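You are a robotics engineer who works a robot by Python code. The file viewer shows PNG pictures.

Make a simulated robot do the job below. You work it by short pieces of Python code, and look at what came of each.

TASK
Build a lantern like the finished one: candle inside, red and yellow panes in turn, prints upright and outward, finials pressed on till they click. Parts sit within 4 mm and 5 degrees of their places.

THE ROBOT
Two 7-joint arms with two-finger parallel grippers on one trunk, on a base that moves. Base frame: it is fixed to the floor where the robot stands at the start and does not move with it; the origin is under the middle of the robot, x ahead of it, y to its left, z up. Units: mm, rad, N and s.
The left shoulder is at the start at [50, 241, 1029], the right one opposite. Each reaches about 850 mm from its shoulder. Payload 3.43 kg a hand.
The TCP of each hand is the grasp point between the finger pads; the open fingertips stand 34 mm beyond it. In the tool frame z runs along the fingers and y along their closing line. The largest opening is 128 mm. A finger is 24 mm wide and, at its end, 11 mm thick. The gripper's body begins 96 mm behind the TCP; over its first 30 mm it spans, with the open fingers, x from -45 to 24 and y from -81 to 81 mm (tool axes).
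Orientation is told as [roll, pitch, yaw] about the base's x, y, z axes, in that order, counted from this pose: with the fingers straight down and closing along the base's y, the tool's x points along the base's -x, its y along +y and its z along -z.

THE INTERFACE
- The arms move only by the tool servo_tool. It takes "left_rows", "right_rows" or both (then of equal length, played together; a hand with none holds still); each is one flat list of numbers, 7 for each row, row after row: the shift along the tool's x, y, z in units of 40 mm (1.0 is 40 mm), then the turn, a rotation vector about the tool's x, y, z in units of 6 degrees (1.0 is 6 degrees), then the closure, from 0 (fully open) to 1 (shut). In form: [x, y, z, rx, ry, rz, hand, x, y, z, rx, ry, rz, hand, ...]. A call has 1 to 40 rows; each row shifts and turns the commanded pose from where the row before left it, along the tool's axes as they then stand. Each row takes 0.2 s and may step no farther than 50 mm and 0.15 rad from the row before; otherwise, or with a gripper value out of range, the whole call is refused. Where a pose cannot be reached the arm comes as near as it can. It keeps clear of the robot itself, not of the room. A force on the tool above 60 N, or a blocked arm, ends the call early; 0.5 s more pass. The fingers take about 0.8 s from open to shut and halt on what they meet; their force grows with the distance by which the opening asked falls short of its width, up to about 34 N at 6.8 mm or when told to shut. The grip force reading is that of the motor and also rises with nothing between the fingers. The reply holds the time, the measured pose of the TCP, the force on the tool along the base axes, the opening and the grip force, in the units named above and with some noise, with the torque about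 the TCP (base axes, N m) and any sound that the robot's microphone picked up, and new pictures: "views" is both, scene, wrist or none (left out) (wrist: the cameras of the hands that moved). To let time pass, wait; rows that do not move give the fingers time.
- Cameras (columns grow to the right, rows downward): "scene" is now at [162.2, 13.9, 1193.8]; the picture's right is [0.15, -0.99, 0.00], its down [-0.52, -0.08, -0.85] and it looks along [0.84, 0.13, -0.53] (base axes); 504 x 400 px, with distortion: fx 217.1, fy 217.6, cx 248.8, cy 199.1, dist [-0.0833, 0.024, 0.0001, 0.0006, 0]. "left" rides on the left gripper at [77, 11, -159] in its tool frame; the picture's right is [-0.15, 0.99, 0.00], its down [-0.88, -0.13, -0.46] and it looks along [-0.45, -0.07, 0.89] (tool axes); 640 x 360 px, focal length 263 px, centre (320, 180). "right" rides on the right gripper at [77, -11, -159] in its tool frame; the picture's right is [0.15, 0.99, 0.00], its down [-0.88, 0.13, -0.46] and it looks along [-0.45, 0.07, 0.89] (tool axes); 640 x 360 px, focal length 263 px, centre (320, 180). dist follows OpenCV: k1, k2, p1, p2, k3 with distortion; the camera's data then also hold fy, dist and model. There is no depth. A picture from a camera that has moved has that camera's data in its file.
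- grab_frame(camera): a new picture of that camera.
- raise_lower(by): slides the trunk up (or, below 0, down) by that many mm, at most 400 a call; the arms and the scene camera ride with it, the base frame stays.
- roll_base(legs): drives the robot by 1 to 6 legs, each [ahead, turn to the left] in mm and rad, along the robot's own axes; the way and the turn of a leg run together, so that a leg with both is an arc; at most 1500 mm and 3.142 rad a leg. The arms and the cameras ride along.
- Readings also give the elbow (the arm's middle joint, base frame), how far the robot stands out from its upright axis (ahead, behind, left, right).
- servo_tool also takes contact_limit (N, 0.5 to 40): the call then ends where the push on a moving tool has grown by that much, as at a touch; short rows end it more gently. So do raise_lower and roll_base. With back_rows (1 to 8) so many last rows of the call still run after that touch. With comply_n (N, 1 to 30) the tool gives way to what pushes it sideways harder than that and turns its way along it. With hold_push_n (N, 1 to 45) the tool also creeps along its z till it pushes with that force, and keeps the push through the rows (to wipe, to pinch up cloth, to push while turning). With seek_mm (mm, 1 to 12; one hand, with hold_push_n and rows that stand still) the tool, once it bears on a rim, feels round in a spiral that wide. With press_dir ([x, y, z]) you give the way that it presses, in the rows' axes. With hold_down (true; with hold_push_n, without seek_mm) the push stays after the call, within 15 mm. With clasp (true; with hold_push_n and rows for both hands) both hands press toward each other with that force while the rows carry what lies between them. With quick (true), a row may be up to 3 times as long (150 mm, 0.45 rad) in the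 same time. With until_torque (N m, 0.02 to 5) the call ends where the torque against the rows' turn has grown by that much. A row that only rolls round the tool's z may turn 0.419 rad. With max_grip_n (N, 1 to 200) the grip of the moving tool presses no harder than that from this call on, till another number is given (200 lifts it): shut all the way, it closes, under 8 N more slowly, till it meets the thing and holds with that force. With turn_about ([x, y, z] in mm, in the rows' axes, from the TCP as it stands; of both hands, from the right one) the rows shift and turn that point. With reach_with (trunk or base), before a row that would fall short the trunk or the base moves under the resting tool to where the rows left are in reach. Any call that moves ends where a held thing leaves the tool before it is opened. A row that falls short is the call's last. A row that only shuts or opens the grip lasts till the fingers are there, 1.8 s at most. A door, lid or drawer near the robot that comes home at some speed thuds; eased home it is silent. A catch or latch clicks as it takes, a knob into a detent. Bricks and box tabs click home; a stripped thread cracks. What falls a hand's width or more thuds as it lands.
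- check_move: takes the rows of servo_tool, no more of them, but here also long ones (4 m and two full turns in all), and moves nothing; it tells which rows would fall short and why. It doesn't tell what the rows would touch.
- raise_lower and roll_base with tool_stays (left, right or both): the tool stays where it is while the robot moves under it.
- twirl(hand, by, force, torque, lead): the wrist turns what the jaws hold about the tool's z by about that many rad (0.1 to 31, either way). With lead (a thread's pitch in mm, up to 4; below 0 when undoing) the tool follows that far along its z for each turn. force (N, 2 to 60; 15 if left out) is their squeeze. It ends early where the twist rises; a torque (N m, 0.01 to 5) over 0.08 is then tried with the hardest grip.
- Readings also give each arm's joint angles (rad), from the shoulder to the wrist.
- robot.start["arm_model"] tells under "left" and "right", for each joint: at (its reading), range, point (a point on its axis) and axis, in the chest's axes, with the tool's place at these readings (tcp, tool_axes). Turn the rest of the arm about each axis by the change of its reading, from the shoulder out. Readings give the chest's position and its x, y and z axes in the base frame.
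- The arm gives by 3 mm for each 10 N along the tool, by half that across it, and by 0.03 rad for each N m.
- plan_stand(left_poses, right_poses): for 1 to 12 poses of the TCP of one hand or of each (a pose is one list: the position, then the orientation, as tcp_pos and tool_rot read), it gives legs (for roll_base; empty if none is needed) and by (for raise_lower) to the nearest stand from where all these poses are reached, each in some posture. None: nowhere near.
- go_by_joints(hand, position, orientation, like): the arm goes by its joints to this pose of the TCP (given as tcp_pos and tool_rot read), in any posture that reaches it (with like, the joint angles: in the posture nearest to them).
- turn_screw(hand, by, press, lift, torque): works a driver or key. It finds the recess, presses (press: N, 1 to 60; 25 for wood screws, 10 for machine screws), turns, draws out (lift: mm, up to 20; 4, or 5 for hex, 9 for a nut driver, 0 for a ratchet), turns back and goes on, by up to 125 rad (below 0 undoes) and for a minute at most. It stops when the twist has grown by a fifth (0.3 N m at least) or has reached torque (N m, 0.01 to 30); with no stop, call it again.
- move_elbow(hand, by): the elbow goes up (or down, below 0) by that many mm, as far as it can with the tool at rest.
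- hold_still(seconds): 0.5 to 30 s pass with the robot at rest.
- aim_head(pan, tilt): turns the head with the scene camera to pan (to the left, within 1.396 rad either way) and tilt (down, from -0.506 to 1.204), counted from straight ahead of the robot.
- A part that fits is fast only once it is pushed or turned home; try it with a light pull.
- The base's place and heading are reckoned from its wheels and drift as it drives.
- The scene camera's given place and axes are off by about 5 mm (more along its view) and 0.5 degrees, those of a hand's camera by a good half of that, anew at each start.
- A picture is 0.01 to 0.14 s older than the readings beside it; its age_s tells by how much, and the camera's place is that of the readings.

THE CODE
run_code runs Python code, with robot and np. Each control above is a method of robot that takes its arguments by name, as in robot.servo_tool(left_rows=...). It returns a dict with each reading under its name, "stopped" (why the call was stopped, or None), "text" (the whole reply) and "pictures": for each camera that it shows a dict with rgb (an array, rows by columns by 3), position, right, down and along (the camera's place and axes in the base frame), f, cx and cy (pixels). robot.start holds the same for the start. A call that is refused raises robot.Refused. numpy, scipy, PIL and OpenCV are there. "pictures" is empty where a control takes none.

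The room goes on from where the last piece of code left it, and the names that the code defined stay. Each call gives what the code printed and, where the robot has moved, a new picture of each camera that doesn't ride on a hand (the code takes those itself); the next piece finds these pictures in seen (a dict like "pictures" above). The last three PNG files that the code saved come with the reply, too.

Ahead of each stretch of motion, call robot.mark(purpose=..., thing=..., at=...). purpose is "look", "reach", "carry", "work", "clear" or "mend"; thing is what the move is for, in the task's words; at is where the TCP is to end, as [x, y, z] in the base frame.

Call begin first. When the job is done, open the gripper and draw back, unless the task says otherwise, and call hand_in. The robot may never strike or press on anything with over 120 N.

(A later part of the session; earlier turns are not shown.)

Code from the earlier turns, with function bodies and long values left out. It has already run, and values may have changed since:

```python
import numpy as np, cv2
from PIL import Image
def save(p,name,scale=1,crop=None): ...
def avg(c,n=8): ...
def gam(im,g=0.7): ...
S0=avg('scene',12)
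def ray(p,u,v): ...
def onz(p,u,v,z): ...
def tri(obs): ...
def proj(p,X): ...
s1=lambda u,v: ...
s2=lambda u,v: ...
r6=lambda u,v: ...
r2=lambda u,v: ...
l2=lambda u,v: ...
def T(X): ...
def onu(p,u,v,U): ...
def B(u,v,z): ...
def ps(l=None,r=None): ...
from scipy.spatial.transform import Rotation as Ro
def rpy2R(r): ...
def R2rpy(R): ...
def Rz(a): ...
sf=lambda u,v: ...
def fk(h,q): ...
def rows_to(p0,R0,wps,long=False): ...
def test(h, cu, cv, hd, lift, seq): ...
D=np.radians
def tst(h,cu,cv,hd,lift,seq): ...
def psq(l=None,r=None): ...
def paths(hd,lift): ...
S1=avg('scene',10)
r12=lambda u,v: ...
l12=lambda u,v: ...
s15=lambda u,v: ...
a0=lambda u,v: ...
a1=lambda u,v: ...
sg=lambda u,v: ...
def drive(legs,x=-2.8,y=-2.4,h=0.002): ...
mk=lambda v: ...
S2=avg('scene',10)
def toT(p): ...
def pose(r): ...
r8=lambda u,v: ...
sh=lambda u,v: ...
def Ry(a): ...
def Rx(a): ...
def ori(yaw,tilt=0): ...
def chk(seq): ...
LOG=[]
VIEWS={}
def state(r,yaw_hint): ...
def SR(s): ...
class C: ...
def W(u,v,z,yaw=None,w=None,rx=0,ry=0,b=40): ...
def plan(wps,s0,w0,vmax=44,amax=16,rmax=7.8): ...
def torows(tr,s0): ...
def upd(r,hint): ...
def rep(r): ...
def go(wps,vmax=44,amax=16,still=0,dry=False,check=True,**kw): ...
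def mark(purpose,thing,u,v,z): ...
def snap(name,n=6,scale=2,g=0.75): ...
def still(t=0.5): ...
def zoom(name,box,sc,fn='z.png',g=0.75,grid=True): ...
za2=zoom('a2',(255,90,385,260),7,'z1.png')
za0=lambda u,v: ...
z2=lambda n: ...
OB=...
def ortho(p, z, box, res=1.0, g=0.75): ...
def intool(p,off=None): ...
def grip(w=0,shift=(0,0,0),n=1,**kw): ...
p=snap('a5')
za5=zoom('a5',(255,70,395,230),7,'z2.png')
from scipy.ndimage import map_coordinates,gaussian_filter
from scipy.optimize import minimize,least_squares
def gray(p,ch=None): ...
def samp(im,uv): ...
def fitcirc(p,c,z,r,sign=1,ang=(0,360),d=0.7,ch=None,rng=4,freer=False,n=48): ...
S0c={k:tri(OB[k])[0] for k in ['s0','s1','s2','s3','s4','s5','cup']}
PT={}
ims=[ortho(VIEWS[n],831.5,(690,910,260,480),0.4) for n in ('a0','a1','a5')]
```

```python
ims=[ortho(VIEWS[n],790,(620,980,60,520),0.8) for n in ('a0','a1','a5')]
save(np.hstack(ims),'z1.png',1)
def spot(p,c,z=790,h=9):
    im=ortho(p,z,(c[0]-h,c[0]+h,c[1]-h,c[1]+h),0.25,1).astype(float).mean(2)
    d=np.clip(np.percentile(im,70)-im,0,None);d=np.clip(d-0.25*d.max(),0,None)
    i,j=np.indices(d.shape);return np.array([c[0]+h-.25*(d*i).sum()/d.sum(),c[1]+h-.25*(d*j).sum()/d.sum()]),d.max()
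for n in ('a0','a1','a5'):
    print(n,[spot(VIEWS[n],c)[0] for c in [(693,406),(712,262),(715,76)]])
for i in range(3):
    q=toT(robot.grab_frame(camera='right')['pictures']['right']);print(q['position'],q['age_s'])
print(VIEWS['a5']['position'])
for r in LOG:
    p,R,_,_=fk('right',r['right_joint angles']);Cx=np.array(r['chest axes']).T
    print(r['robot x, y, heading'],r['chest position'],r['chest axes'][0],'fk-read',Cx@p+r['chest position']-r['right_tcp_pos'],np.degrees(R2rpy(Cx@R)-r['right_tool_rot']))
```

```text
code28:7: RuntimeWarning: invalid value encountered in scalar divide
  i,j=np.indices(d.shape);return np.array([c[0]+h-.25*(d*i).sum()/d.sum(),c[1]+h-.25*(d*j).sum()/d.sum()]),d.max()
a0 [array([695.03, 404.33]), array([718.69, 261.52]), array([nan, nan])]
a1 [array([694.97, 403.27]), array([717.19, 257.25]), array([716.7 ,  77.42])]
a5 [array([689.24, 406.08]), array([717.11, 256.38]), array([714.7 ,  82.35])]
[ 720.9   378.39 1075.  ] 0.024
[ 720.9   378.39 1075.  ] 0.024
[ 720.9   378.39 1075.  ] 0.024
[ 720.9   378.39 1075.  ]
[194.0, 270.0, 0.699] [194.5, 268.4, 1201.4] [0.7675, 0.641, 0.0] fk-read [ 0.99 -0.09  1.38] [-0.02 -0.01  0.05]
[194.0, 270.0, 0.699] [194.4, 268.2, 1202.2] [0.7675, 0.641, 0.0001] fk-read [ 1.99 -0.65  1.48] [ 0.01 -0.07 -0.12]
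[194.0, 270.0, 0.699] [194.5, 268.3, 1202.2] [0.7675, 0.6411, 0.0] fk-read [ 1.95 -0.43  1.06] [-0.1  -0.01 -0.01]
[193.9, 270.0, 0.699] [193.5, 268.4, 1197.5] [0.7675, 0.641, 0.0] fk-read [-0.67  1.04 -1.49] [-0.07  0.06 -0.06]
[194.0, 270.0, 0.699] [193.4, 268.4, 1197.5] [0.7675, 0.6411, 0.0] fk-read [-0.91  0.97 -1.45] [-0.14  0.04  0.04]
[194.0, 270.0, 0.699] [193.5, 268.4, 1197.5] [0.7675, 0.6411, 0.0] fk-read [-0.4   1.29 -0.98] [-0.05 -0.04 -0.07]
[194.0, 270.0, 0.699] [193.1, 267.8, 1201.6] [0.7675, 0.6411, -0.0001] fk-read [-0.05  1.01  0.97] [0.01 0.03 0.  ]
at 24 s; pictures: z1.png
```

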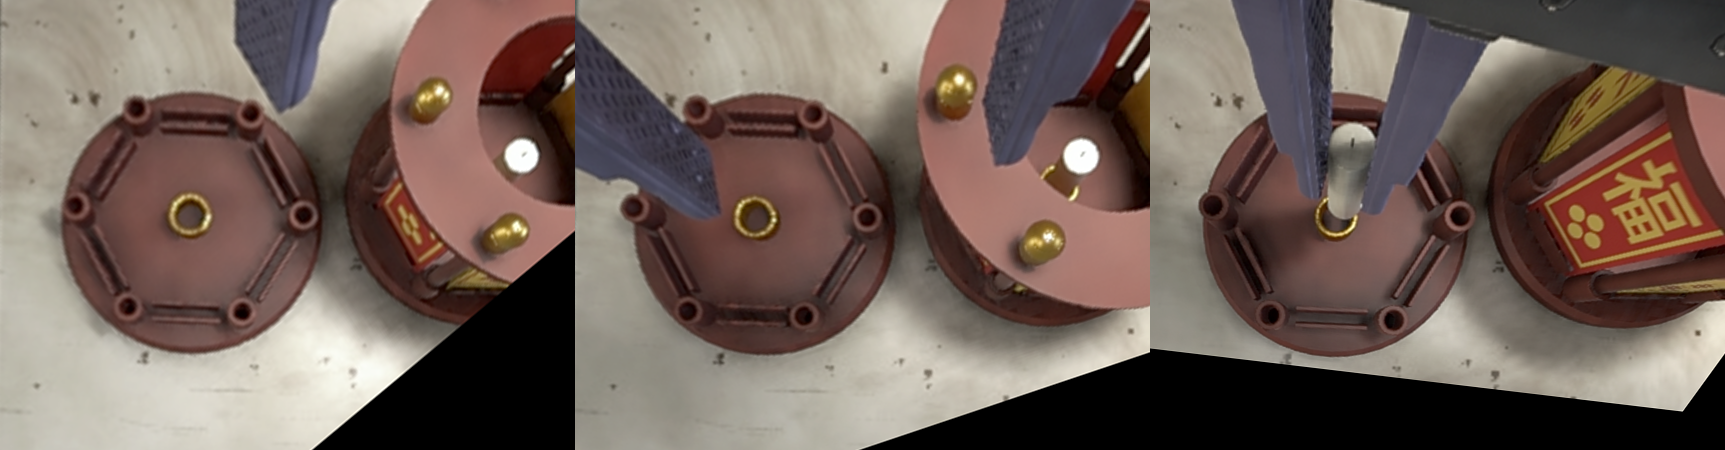

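```python
def flow(pa,pb,z,c,h=14,s=9,res=0.5):
    A=ortho(pa,z,(c[0]-h,c[0]+h,c[1]-h,c[1]+h),res,1).astype(np.float32).mean(2)
    Bm=ortho(pb,z,(c[0]-h-s,c[0]+h+s,c[1]-h-s,c[1]+h+s),res,1).astype(np.float32).mean(2)
    if A.min()==0 or Bm.min()==0: return None
    hp=lambda x:gaussian_filter(x,1.2/res)-gaussian_filter(x,5/res)
    M=cv2.matchTemplate(hp(Bm),hp(A),cv2.TM_CCOEFF_NORMED);i,j=np.unravel_index(M.argmax(),M.shape)
    if min(i,j)==0 or i==M.shape[0]-1 or j==M.shape[1]-1: return None
    di=(M[i-1,j]-M[i+1,j])/(2*(M[i-1,j]-2*M[i,j]+M[i+1,j]));dj=(M[i,j-1]-M[i,j+1])/(2*(M[i,j-1]-2*M[i,j]+M[i,j+1]))
    return np.array([s-(i+di)*res,s-(j+dj)*res]),M.max()
SP={'t1':(693,404),'t2':(680,238),'t3':(715,76),'t4':(901,450),'t5':(671,491),'t6':(766,238),'t7':(685,322),'t8':(756,58),'t9':(925,273),'t10':(885,495),'t11':(920,120)}
for k,c in SP.items():
    ref=[n for n in ('a1','a0','a2') ][0 if k not in('t4','t10','t8','t11') else (1 if k in('t4','t10') else 2)]
    PT[k]={ref:proj(VIEWS[ref],[*c,790])[0]}
    for n in ('a0','a1','a2','a3','a5'):
        if n==ref: continue
        f=flow(VIEWS[ref],VIEWS[n],790,c,h=11)
        if f and f[1]>0.8: PT[k][n]=proj(VIEWS[n],[*(c+f[0]),790])[0];print(k,ref,n,f)
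    if len(PT[k])<2: del PT[k]
```

```text
t1 a1 a0 (array([1.56, 0.21]), np.float32(0.92291373))
t4 a0 a5 (array([-2.29,  4.93]), np.float32(0.98130196))
t5 a1 a0 (array([0.62, 1.15]), np.float32(0.9895714))
t6 a1 a0 (array([0.76, 0.07]), np.float32(0.89691097))
t6 a1 a5 (array([-0.95,  5.87]), np.float32(0.82657844))
t7 a1 a0 (array([ 0.54, -0.14]), np.float32(0.84740585))
t10 a0 a5 (array([-1.89,  5.02]), np.float32(0.9669565))
at 24 s; pictures: none, as the robot has not moved
```

```python
def vname(p):
    for n,q in VIEWS.items():
        if q is p: return n
for k in ('candle','tipBL','shBL','holdFM','holdBM','finA','finB','spot2'):
    PT[k]={vname(o[0]):np.array(o[1:]) for o in OB[k]}
PT['spot2']['a5']=np.array(z2('a5')(60,150)[1:])
for n in ('a1',):
    for k in ('s3','s4'): PT[k][n]=np.array(OB[k][1][1:])
def cam(p,m,d=np.zeros(6)):
    M=np.stack([p['right'],p['down'],p['along']],1)
    q=dict(p);M2=Ro.from_rotvec(D(d[3:])).as_matrix()@M@Ro.from_rotvec(D(m[3:6])).as_matrix()
    q['position']=p['position']+SR(p['s'])@m[:3]+d[:3];q['right'],q['down'],q['along']=M2.T
    if len(m)>6: q['f']=p['f']*(1+m[6]/100)
    return q
def BA(PT,sp=1.0,sr=0.05,sf=0.01,verbose=True):
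    ks=list(PT);vs=sorted({n for k in ks for n in PT[k]})
    X0=np.array([tri([(VIEWS[n],*uv) for n,uv in PT[k].items()])[0] for k in ks])
    def un(x): return x[:7],x[7:7+6*len(vs)].reshape(-1,6),x[7+6*len(vs):].reshape(-1,3)
    def f(x):
        m,d,X=un(x);cs={n:cam(VIEWS[n],m,d[i]) for i,n in enumerate(vs)}
        r=[(proj(cs[n],X[i])[0]-uv)/0.25 for i,k in enumerate(ks) for n,uv in PT[k].items()]
        return np.r_[np.concatenate(r),m/np.array([2.5,2.5,2.5,.3,.3,.3,sf]),(d/np.array([sp]*3+[sr]*3)).ravel()]
    o=least_squares(f,np.r_[np.zeros(7+6*len(vs)),X0.ravel()],loss='soft_l1',f_scale=2)
    m,d,X=un(o.x)
    if verbose: print('cost',o.cost,'mount',m);[print('  ',n,d[i]) for i,n in enumerate(vs)]
    return m,dict(zip(vs,d)),dict(zip(ks,X))
m,d,X=BA(PT,0.05,0.005);m,d,X=BA(PT,1.0,0.05);m,d,X=BA(PT,0.3,0.3)
m,d,X=BA(PT,1.5,0.1)
for k in X: print(k,X[k])
```

```text
cost 36.21976436304006 mount [-3.06 -0.5   0.66 -0.25  0.46  0.08 -0.  ]
   a0 [ 0.02 -0.01  0.01 -0.   -0.   -0.  ]
   a1 [-0.02  0.03 -0.    0.    0.   -0.  ]
   a2 [-0. -0.  0. -0. -0.  0.]
   a3 [ 0.01 -0.    0.    0.   -0.    0.  ]
   a5 [ 0.   -0.01 -0.01 -0.    0.    0.  ]
cost 15.74047471085852 mount [-2.26 -0.4   0.06 -0.27  0.43  0.07 -0.  ]
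   a0 [ 0.25 -0.07  0.03 -0.01 -0.01 -0.  ]
   a1 [-0.24  1.1   0.75  0.04  0.01 -0.08]
   a2 [-0.41  0.1   0.26 -0.01 -0.02  0.01]
   a3 [ 0.34 -0.05 -0.39  0.01  0.02  0.  ]
   a5 [ 0.05 -1.07 -0.63 -0.02 -0.    0.07]
cost 13.486038032053813 mount [-3.82 -0.29  0.07  0.05  0.43 -0.   -0.  ]
   a0 [ 0.01  0.03  0.03  0.06 -0.09  0.02]
   a1 [-0.    0.06  0.33  0.2  -0.01 -0.12]
   a2 [-0.13  0.06 -0.1   0.17 -0.04 -0.01]
   a3 [0.11 0.01 0.01 0.22 0.14 0.14]
   a5 [ 0.01 -0.16 -0.26 -0.23  0.1   0.13]
cost 11.499363603594796 mount [-2.08 -0.36  0.03 -0.16  0.34  0.06 -0.  ]
   a0 [ 0.19  0.39 -0.16 -0.01 -0.   -0.  ]
   a1 [-0.11  1.01  0.98  0.07  0.03 -0.12]
   a2 [-0.84  0.29  0.54 -0.02 -0.08  0.01]
   a3 [ 0.65 -0.2  -0.78  0.02  0.05  0.01]
   a5 [ 0.09 -1.64 -0.54 -0.04 -0.    0.1 ]
s0 [726.57 332.01 833.34]
s1 [797.95 286.72 831.19]
s2 [873.18 325.75 831.2 ]
s3 [877.15 410.83 830.27]
s4 [805.27 456.08 830.09]
s5 [730.08 416.46 832.72]
cup [800.81 370.94 822.18]
t1 [695.36 408.47 791.91]
t4 [903.8  455.47 786.67]
t5 [672.94 497.01 789.81]
t6 [768.69 242.33 787.77]
t7 [687.05 326.47 790.35]
t10 [887.19 500.58 787.94]
candle [816.96 -72.52 867.1 ]
tipBL [940.28 -24.86 950.2 ]
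shBL [940.12 -25.01 928.59]
holdFM [864.25 -78.69 817.36]
holdBM [939.54 -79.92 817.93]
finA [1005.19 -121.14  812.8 ]
finB [980.24 -39.36 812.92]
spot2 [717.6   78.83 786.12]
at 24 s; pictures: none, as the robot has not moved
```

```python
m,d,X=BA(PT,0.5,0.04);MOUNT=m
for k in ('s0','s1','s2','s3','s4','s5','cup','candle','t1','t4','t6','t7','t10','spot2'): print(k,X[k])
def cv_(n): return cam(VIEWS[n],MOUNT)
def overlay(name,box,sc,circles=(),pts=(),lines=(),fn='z.png',g=0.75):
    p=cv_(name) if isinstance(name,str) else name
    im=gam(p['rgb'],g)[box[1]:box[3],box[0]:box[2]]
    im=np.ascontiguousarray(cv2.resize(im,None,fx=sc,fy=sc,interpolation=cv2.INTER_CUBIC))
    tr=lambda Xs:(proj(p,Xs)-box[:2]+.5)*sc-.5
    a=np.linspace(0,2*np.pi,37)
    for c,r,*col in circles:
        for q in tr(np.array(c)+r*np.stack([np.cos(a),np.sin(a),0*a],1)): cv2.circle(im,tuple(int(round(t)) for t in q),1,col[0] if col else (0,255,0),-1)
    for c in pts: cv2.drawMarker(im,tuple(int(round(t)) for t in tr(np.array(c))[0]),(0,255,255),cv2.MARKER_CROSS,10,1)
    for l in lines:
        for q in tr(np.linspace(l[0],l[1],30)): cv2.circle(im,tuple(int(round(t)) for t in q),1,l[2] if len(l)>2 else (0,255,0),-1)
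    Image.fromarray(im).save(fn)
c5=cv_('a5');c4=cv_('a4')
cup,_=fitcirc(c5,(801,371),X['cup'][2],12,ang=(80,270),freer=True,ch=[0,1,0],rng=4);print('cup',cup)
top=onz(c5,*za5(447,752)[1:],X['candle'][2]+c5['position'][2]-c4['position'][2]);print('top',top)
zb=789+c5['position'][2]-c4['position'][2]
bot,_=fitcirc(c5,top,zb,10.5,sign=-1,ang=(110,230),ch=[0,.5,.5]);print('bot',bot,zb)
overlay('a5',(290,100,360,200),11,[([*cup[:2],X['cup'][2]],cup[2]),([*bot,zb],10.5,(255,0,0)),(top,10.5,(255,0,0))],fn='z1.png')
```

```text
cost 19.914909627391765 mount [-2.73 -0.47  0.14 -0.29  0.47  0.05 -0.  ]
   a0 [ 0.17 -0.19  0.14 -0.02 -0.01 -0.  ]
   a1 [-0.19  0.78  0.45  0.05  0.01 -0.06]
   a2 [-0.16  0.05 -0.   -0.   -0.01  0.01]
   a3 [ 0.16 -0.   -0.06  0.    0.01  0.  ]
   a5 [ 0.01 -0.53 -0.56 -0.02  0.    0.05]
s0 [727.72 333.03 831.42]
s1 [799.4  287.66 829.88]
s2 [874.85 326.97 829.78]
s3 [878.71 412.37 828.98]
s4 [806.8  457.94 828.54]
s5 [731.22 418.19 830.11]
cup [802.36 372.27 820.51]
candle [818.99 -72.4  865.24]
t1 [696.36 410.02 789.3 ]
t4 [904.06 456.58 788.53]
t6 [770.14 243.2  786.23]
t7 [688.16 327.57 787.42]
t10 [887.75 501.67 789.4 ]
spot2 [719.07  79.4  784.67]
cup [802.56 372.79  12.41]
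top [804.95 367.49 913.15]
bot [805.57 368.26] 836.9142228381072
at 24 s; pictures: z1.png
```

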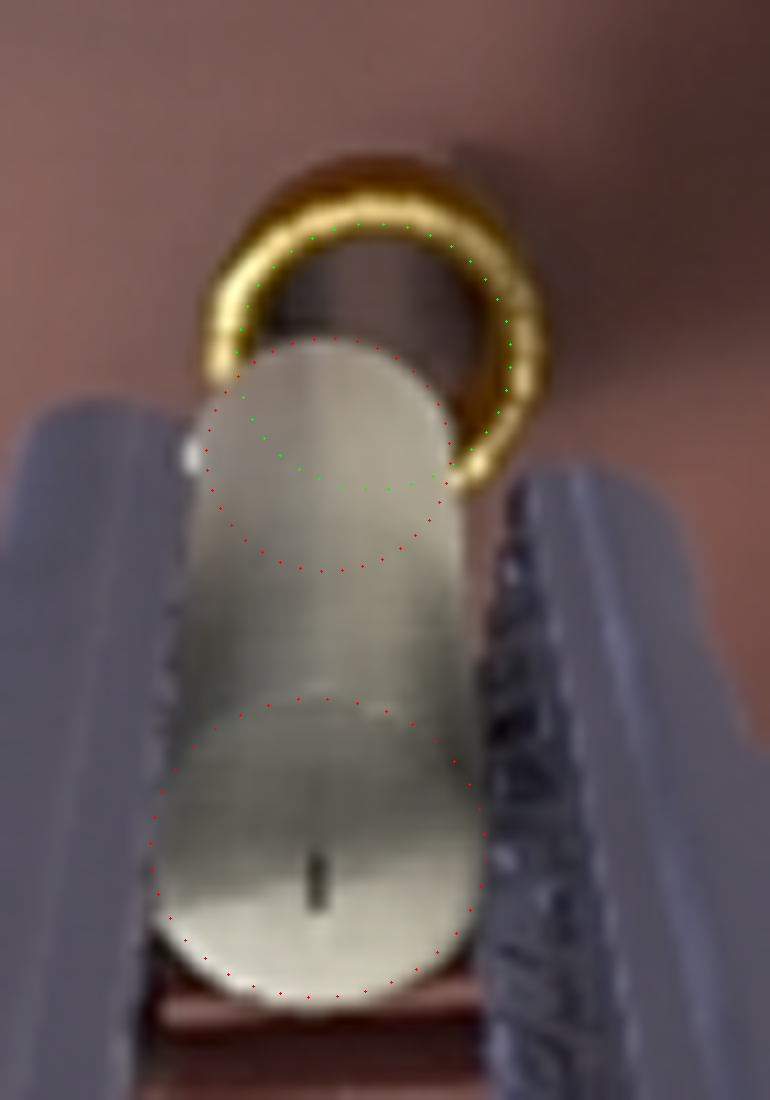

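```python
def rel(steps,w=None,**kw):
    # steps: (du,dv,dz[,dyaw,drx,dry]) in table axes, from the commanded pose
    if w is None: w=C.w
    g=float(np.clip(1-w/128.,0,1));s=C.s.copy();wps=[]
    for st_ in steps:
        s=s+np.r_[st_,np.zeros(6-len(st_))];wps.append((s[:3].copy(),SR(s),g))
    r=robot.servo_tool(right_rows=rows_to(C.s[:3],SR(C.s),wps),**kw);C.w=w;upd(r,s[3]);rep(r);return r
mark('carry','candle',797,371.5,878)
r=rel([(-2,3.1,-3),(-1,1.5,-4)]+[(0,0,-5)]*5+[(0,0,-3)]*5,contact_limit=4)
p=snap('a6')
```

```text
t26.8 at [798.66 372.44 878.3  -15.01  -0.11  -0.23] F [-0.35  1.06  1.1 ] w 20.3 gf 16.7 q [1.457, 0.496, -1.674, 1.258, -1.623, 1.393, -1.557] elb [ 705.   92. 1167.] ["right joints allow a turn about the tool's z of: [4.538, -1.396]", "stopped in row 12 (right hand): the force on the tool changed by as much as was asked; the commanded pose now lies on the row's line, as far along as the tool got"]
at 27 s; pictures: scene, r.png
```

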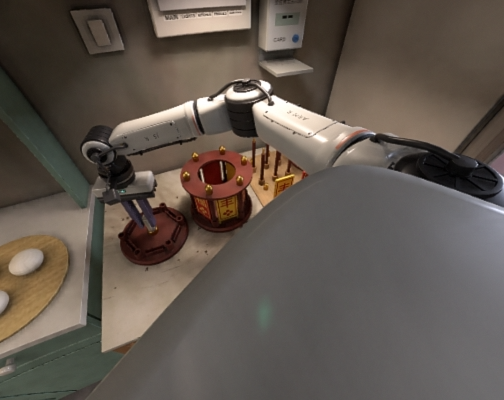

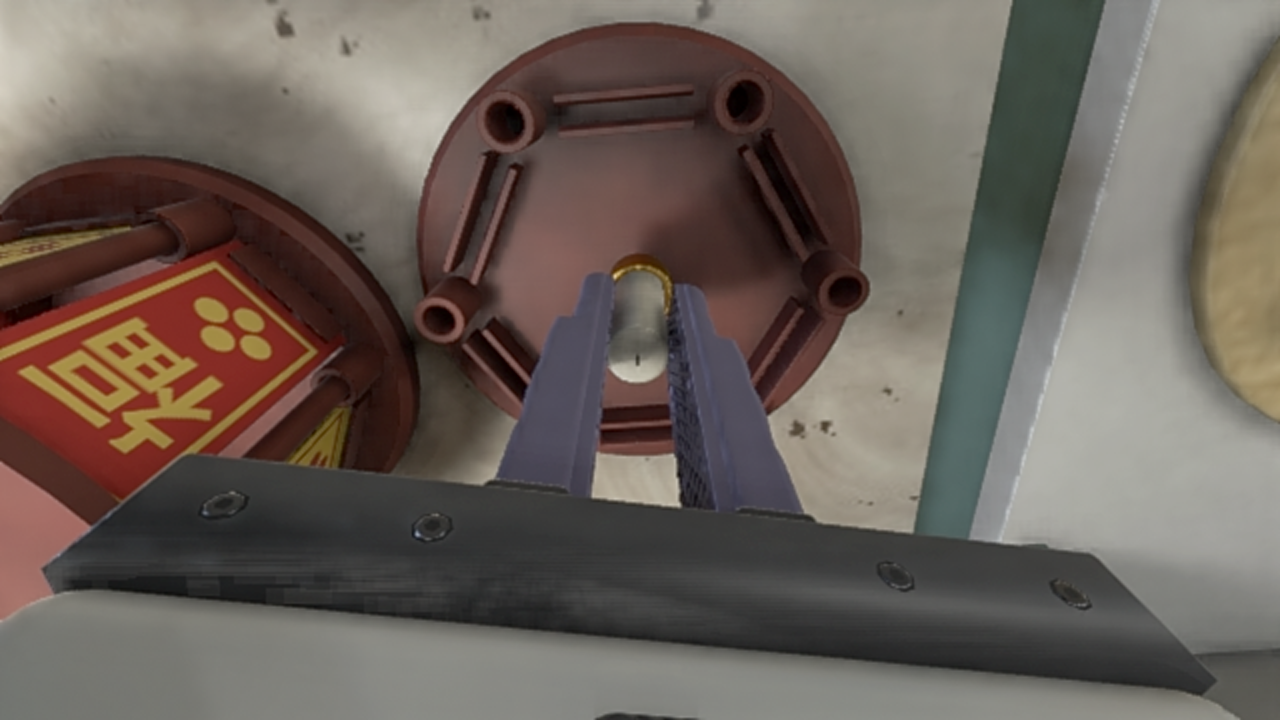

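```python
print(VIEWS['a6']['position']-VIEWS['a5']['position'])
Sd=dict(S1);Q=Rz(0.697)
Sd['position']=Q@(S1['position']-[-2.8,-2.4,0])+[193.8,269.9,0]
for k in('right','down','along'): Sd[k]=Q@S1[k]
Sd=toT(Sd);S2T=toT(S2)
def onpl(p,u,v,ax,val):
    o,d=ray(p,u,v);return o+d*(val-o[ax])/d[ax]
up=tri([(Sd,307,234),(S2T,208/2.5,520/2.5)]);print('upright foot',up)
for vv in (540,570,600): print('cupboard corner',onpl(Sd,293,133,1,vv))
S3=toT(avg('scene',6));save(gam(S3['rgb']),'z1.png',6,(220,20,350,200))
for k in ('holdFM','holdBM','tipBL','shBL','finA','finB'): print(k,X[k])
c2=cv_('a2')
for k,a,z in [('FL hold',(682,378),X['holdFM'][2]),('BL hold',(692,695),X['holdFM'][2]),('BR hold',(221,738),X['holdFM'][2]),('FM sh',(408,655),X['shBL'][2]),('BM sh',(457,1037),X['shBL'][2]),('BR sh',(143,1060),X['shBL'][2])]:
    print(k,onz(c2,*za2(*a)[1:],z))
c4=cv_('a4')
for k,a in [('FL',(759,379)),('FM',(637,400)),('FR',(517,402))]: print(k,onz(c4,*z2('a4')(*a)[1:],X['holdFM'][2]))
```

```text
[ -1.66   4.49 -39.8 ]
upright foot (array([947.54, 560.48, 841.69]), [9.0, 9.0])
cupboard corner [ 732.84  540.   1257.48]
cupboard corner [ 787.91  570.   1241.18]
cupboard corner [ 842.99  600.   1224.88]
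holdFM [866.64 -78.48 815.47]
holdBM [942.13 -79.61 816.04]
tipBL [942.54 -24.59 948.9 ]
shBL [942.41 -24.7  927.23]
finA [1008.18 -120.94  810.76]
finB [982.87 -38.83 811.2 ]
FL hold [867.   -23.69 815.47]
BL hold [942.91 -25.59 815.47]
BR hold [ 942.15 -133.79  815.47]
FM sh [866.62 -78.65 927.23]
BM sh [942.58 -79.44 927.23]
BR sh [ 941.49 -134.86  927.23]
FL [863.37 -21.09 815.47]
FM [868.08 -78.41 815.47]
FR [ 862.58 -134.67  815.47]
at 27 s; pictures: z1.png
```

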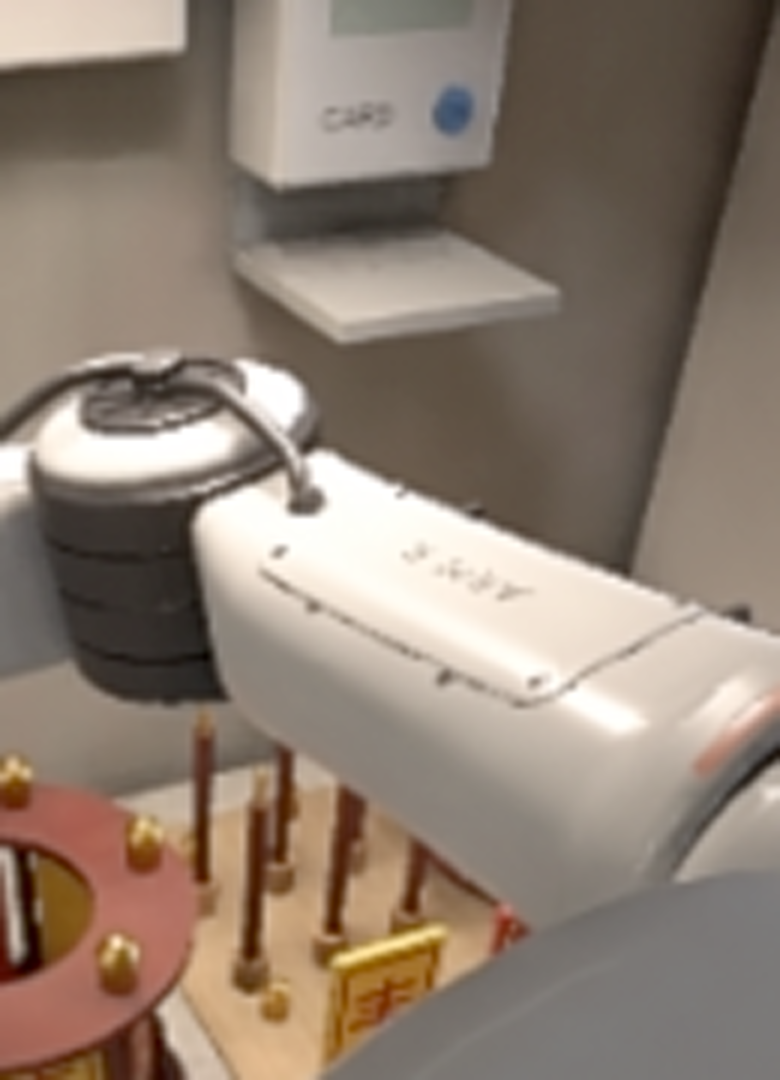

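```python
S0T,S1T=toT(S0),toT(S1)
z6=lambda u,v:(S3,220+(u+.5)/6-.5,20+(v+.5)/6-.5)
print('ledge',tri([z6(343,343),(S0T,)+a0(668,478)[1:],(S1T,)+a1(664,1047)[1:]]),tri([z6(560,310),(S0T,)+a0(861,478)[1:],(S1T,)+a1(829,1047)[1:]]))
mark('clear','candle',798,372,1020)
r=grip(31,n=1,max_grip_n=200)
```

```text
ledge (array([ 951.32,  -93.17, 1113.67]), [1.1, 4.1, 3.6]) (array([ 952.44, -219.99, 1114.67]), [0.9, 1.6, 2.2])
t27.6 at [798.08 371.21 876.9  -15.01  -0.11  -0.23] F [-0.29 -0.56  0.1 ] w 30.7 gf 0.1 q [1.457, 0.499, -1.674, 1.265, -1.623, 1.393, -1.553] elb [ 703.   93. 1168.] ["right joints allow a turn about the tool's z of: [4.538, -1.396]"]
at 28 s; pictures: scene
```

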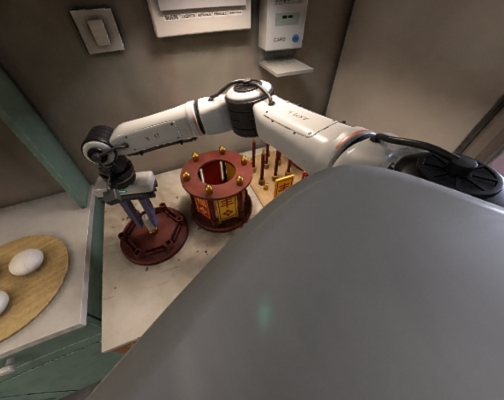

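```python
POST={'FL':(867,-24.3),'FM':(866.8,-78.6),'FR':(866.2,-133.2),'BL':(942.6,-25),'BM':(942.3,-79.5),'BR':(941.8,-134.2)}
mark('reach','post',*POST['FL'],880)
r=go([W(798,371,1030,-15,b=70),W(867,-24.3,1040,-15,b=45),W(867,-24.3,880,-15)],still=1)
p=snap('b1')
zb=zoom('b1',(270,100,370,260),7,'z2.png')
```

```text
t31.8 at [865.3  -24.81 878.9  -15.07  -0.23   0.23] F [ 0.05 -0.31 -0.8 ] w 30.7 gf 0.0 q [1.468, 1.417, -1.728, 1.454, -1.557, 1.316, -2.293] elb [ 612. -166. 1195.] ["right joints allow a turn about the tool's z of: [5.236, -0.698]"]
z2.png box (270, 100, 370, 260) scale 7
at 32 s; pictures: scene, r.png, z2.png
```

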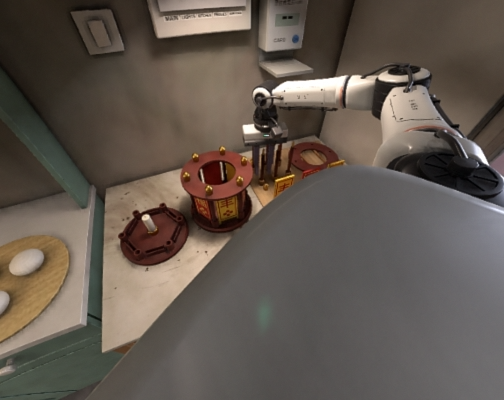

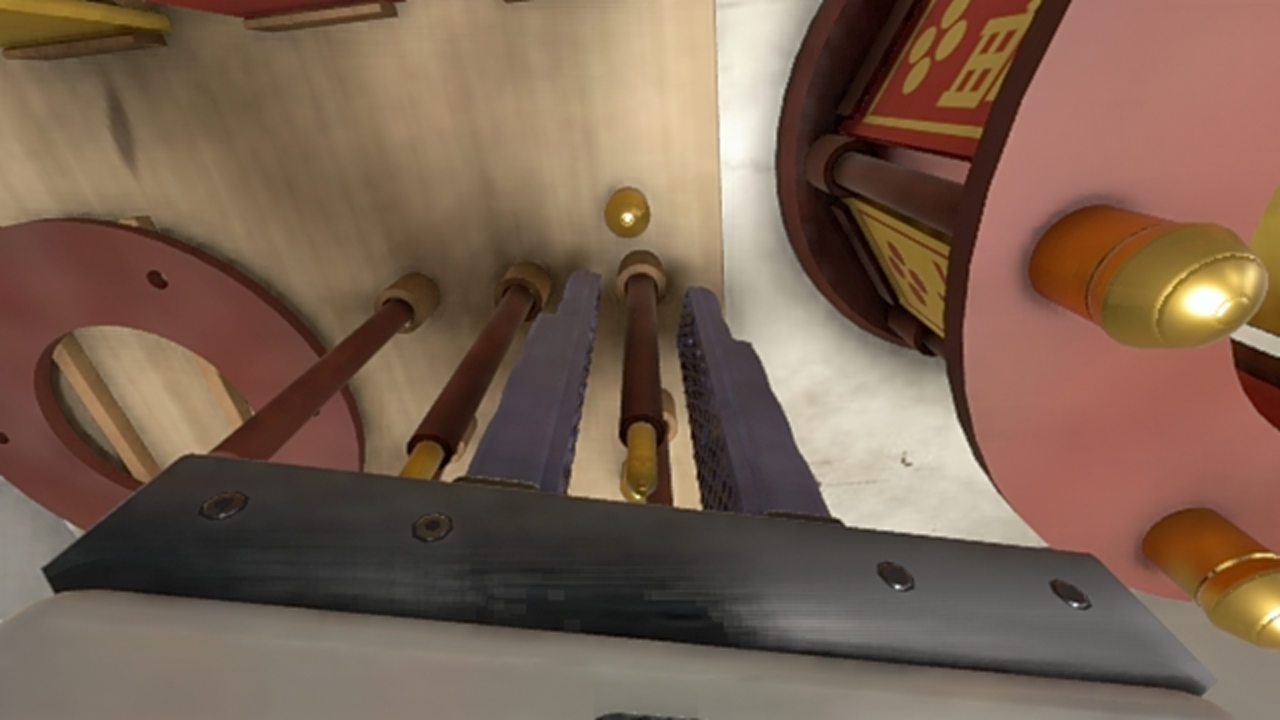

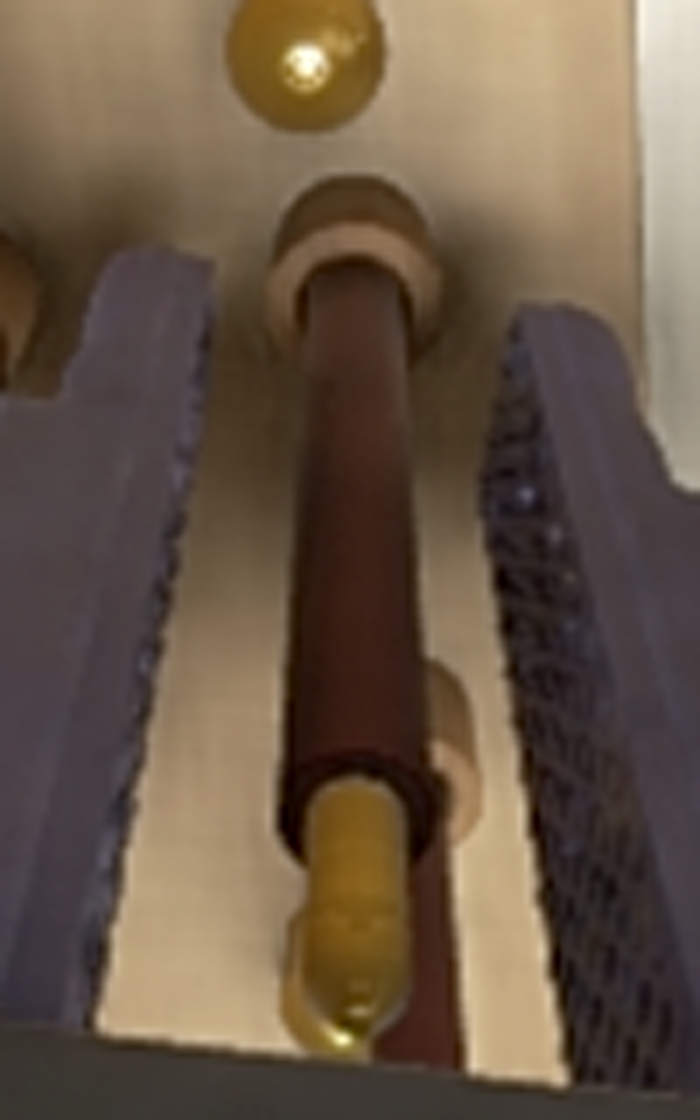

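```python
c=cv_('b1')
h,_=fitcirc(c,POST['FL'],815.5,9.7,sign=-1,ang=(100,250),ch=[0,.5,.5],freer=True,rng=2);print('holder outer',h)
h,_=fitcirc(c,POST['FL'],815.5,6.6,sign=1,ang=(90,260),ch=[0,.5,.5],freer=True,rng=2);print('holder inner',h)
print('shoulder',onz(c,*zb(357,813)[1:],927.2),np.linalg.norm(onz(c,*zb(277,813)[1:],927.2)-onz(c,*zb(437,813)[1:],927.2)),'pin',np.linalg.norm(onz(c,*zb(305,825)[1:],927.2)-onz(c,*zb(407,825)[1:],927.2)))
r=grip(0,shift=(0.3,1.0,0),n=3,max_grip_n=25)
```

```text
holder outer [866.92 -24.99   9.6 ]
holder inner [868.97 -25.17   7.6 ]
shoulder [868.21 -25.06 927.2 ] 11.666681383140862 pin 7.464275274964141
t33.5 at [865.34 -24.51 880.2  -15.07  -0.23   0.23] F [ 0.1  -0.01 -0.8 ] w 10.8 gf 20.4 q [1.466, 1.415, -1.728, 1.452, -1.557, 1.316, -2.292] elb [ 614. -167. 1193.] ["right joints allow a turn about the tool's z of: [5.236, -0.698]"]
at 34 s; pictures: scene
```

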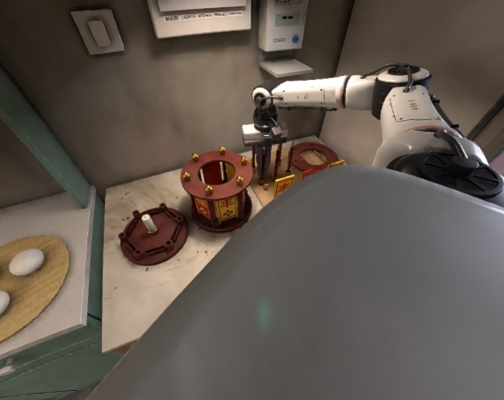

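```python
p=snap('b2',scale=0);zb=zoom('b2',(270,100,370,260),7,'z2.png')
for n in ('a0','a1','a2'):
    for z in (940,946):
        print(n,z,fitcirc(cv_(n),(820,145),z,47,sign=1,freer=True,rng=14,ch=[1,0,0]))
ims=[ortho(cv_(n),945,(690,950,20,330),0.6) for n in ('a0','a1','a2')]
save(np.hstack(ims),'z1.png',1)
```

```text
z2.png box (270, 100, 370, 260) scale 7
a0 940 (array([830.54, 136.74,  47.1 ]), np.float64(0.8538103647673152))
a0 946 (array([827.9 , 139.85,  46.39]), np.float64(0.8657699222796897))
a1 940 (array([823.05, 136.5 ,  47.04]), np.float64(0.8332716915910477))
a1 946 (array([823.95, 140.13,  48.96]), np.float64(1.0992985829924293))
a2 940 (array([819.15, 149.15,  47.44]), np.float64(0.7892707832129774))
a2 946 (array([834.53, 144.79,  46.52]), np.float64(0.9014921154148906))
at 34 s; pictures: z2.png, z1.png
```

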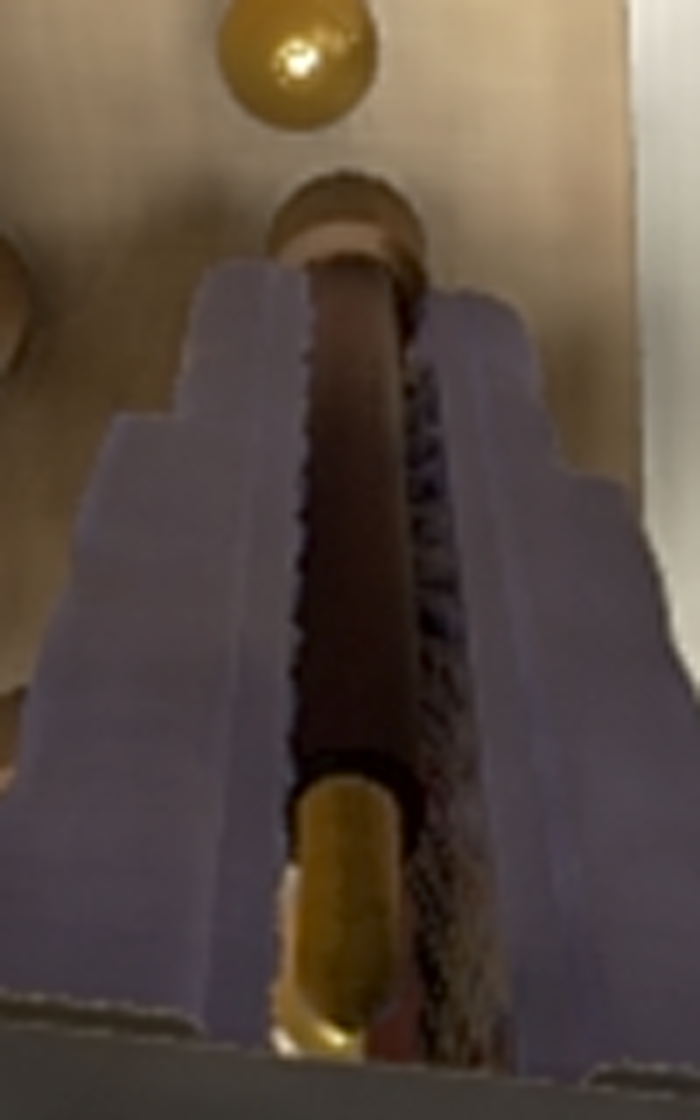

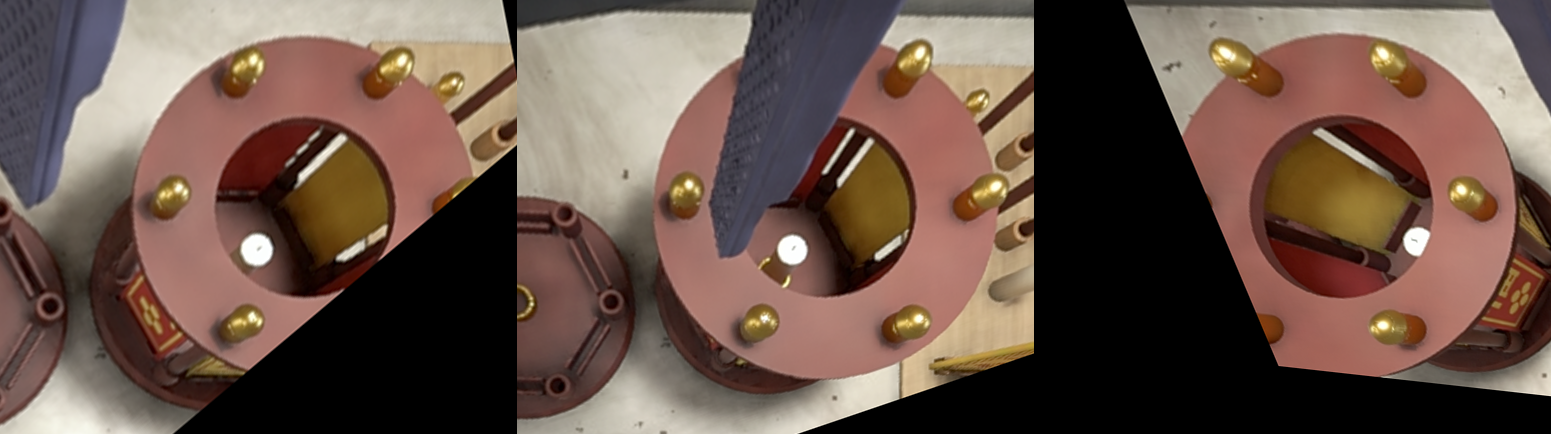

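```python
def camM(c): return np.stack([c['right'],c['down'],c['along']],1)
def to_cam(c,Xw): return camM(c).T@(np.array(Xw,float)-c['position'])
def from_cam(c,Xc): return c['position']+camM(c)@Xc
cb=cv_('b2');TIPC=to_cam(cb,[867.2,-25,789]);SHC=to_cam(cb,onz(cb,*zb(348,815)[1:],927.2));print(TIPC,SHC,from_cam(cb,SHC))
SOCK={k:X[k].copy() for k in ('s0','s1','s2','s3','s4','s5')}
mark('carry','post',798.5,289.8,933)
r=go([W(865.3,-24.5,935,-15,b=15),W(850,-20,1085,-15,b=70),W(798.5,289.8,1085,-70,b=50),W(798.5,289.8,933,-70)],still=1)
p=snap('b3');c=cv_('b3');print(from_cam(c,TIPC),from_cam(c,SHC))
overlay('b3',(280,95,360,185),11,[(SOCK['s1'],6.7),(from_cam(c,TIPC),5.7,(255,255,0))],fn='z1.png',g=0.55)
```

```text
[ -2.52 -44.27 256.74] [ -0.36  18.29 133.53] [866.98 -23.21 927.22]
t37.4 at [799.4  292.06 934.4  -70.02   0.29  -0.11] F [0.2  0.68 0.  ] w 10.8 gf 19.9 q [1.534, 0.773, -1.625, 1.545, -1.6, 1.489, -0.597] elb [ 704.    6. 1194.] ["right joints allow a turn about the tool's z of: [3.491, -2.269]"]
[798.34 288.14 843.9 ] [798.21 289.69 982.09]
at 37 s; pictures: scene, r.png, z1.png
```

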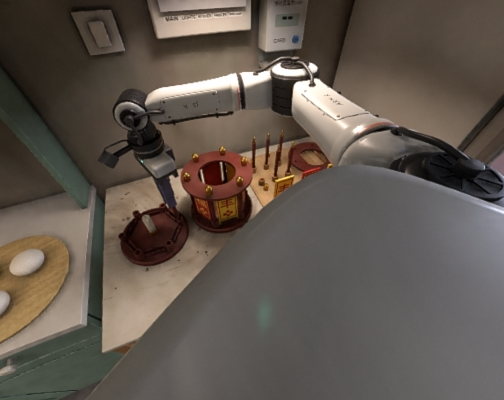

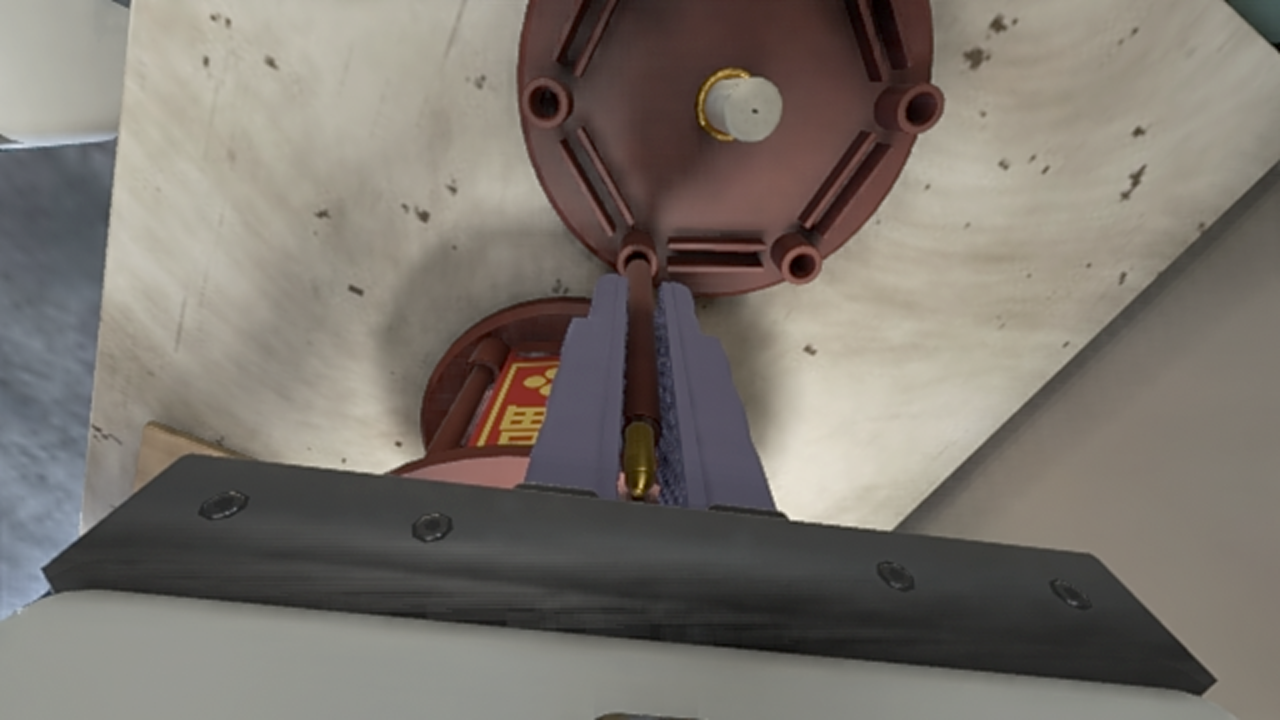

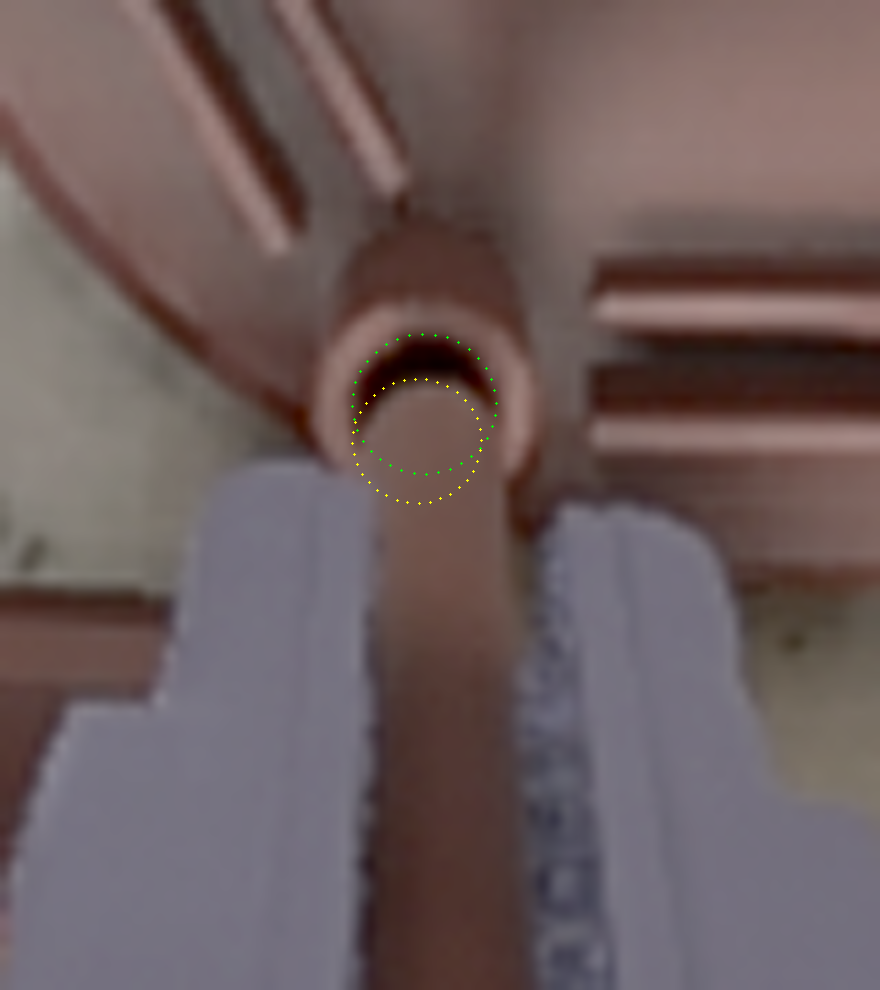

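```python
def align_post(name,k,tipc,show=True):
    c=cv_(name);yaw=c['s'][3];t=from_cam(c,tipc);s=SOCK[k]
    a=np.degrees(np.arctan2(*(c['position']-s)[1::-1]))
    h,q1=fitcirc(c,s,s[2],6.7,sign=1,ang=(a-80,a+80),rng=1,ch=[.6,.3,.1],d=.5)
    b,q2=fitcirc(c,t,t[2],5.75,sign=-1,ang=(a-65,a+65),rng=1,ch=[.6,.3,.1],d=.5)
    print('socket',h,'model',s[:2],round(q1,2),'tip',b,'pred',t,round(q2,2),'corr',h-b)
    u0,v0=proj(c,s)[0].astype(int)
    if show: overlay(name,(u0-30,v0-25,u0+30,v0+35),13,[([*h,s[2]],6.7),([*b,t[2]],5.75,(255,255,0))],fn='z1.png',g=0.55)
    return h,np.r_[b,t[2]]
h,b=align_post('b3','s1',TIPC)
for k in ('s0','s2','s3'): print(k,SOCK[k],fitcirc(cv_('b3'),SOCK[k],SOCK[k][2],6.7,freer=True,rng=1))
```

```text
socket [799.68 287.4 ] model [799.4  287.66] 2.24 tip [799.37 288.61] pred [798.34 288.14 843.9 ] 2.17 corr [ 0.3 -1.2]
s0 [727.72 333.03 831.42] (array([727.93, 332.85,   6.75]), np.float64(2.773569103407494))
s2 [874.85 326.97 829.78] (array([875.02, 326.88,   6.67]), np.float64(3.057907288901221))
s3 [878.71 412.37 828.98] (array([878.67, 412.18,   6.94]), np.float64(2.3909265691924713))
at 37 s; pictures: z1.png
```

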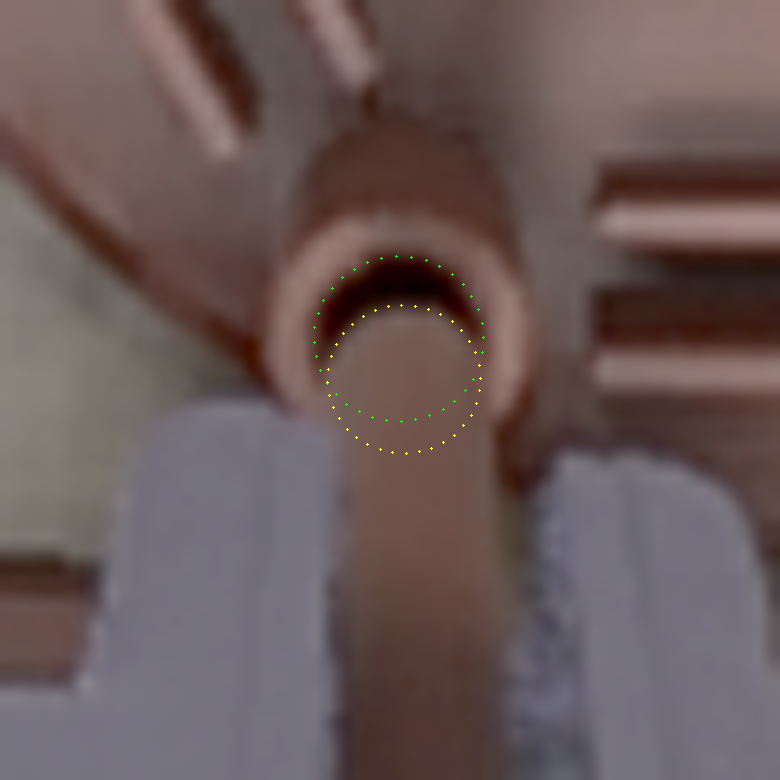

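```python
def lower(corr,depth,lim=4,over=4,**kw):
    st_=[(corr[0]*.7,corr[1]*.7,-2.5),(corr[0]*.3,corr[1]*.3,-3.5)]
    rest=depth-6-4;n=max(0,int(np.ceil(rest/5)));st_+=[(0,0,-rest/max(n,1))]*n+[(0,0,-2.5)]*int(np.ceil((4+over)/2.5))
    z0=C.s[2];r=rel(st_,contact_limit=lim,**kw);print('went down',round(z0-C.s[2],1),'of',round(depth,1));return r
mark('carry','post',799.7,291,889)
r=lower(h-b[:2],b[2]-799)
p=snap('b4');print(from_cam(cv_('b4'),to_cam(cv_('b3'),b)))
```

```text
t40.5 at [800.24 290.22 888.2  -70.02   0.29  -0.11] F [ 0.14 -1.13  1.3 ] w 10.8 gf 20.0 q [1.454, 0.764, -1.649, 1.518, -1.653, 1.405, -0.606] elb [ 707.   10. 1175.] ["right joints allow a turn about the tool's z of: [3.491, -2.269]", "stopped in row 13 (right hand): the force on the tool changed by as much as was asked; the commanded pose now lies on the row's line, as far along as the tool got"]
went down 46.2 of 44.9
[801.69 287.02 797.9 ]
at 40 s; pictures: scene, r.png
```

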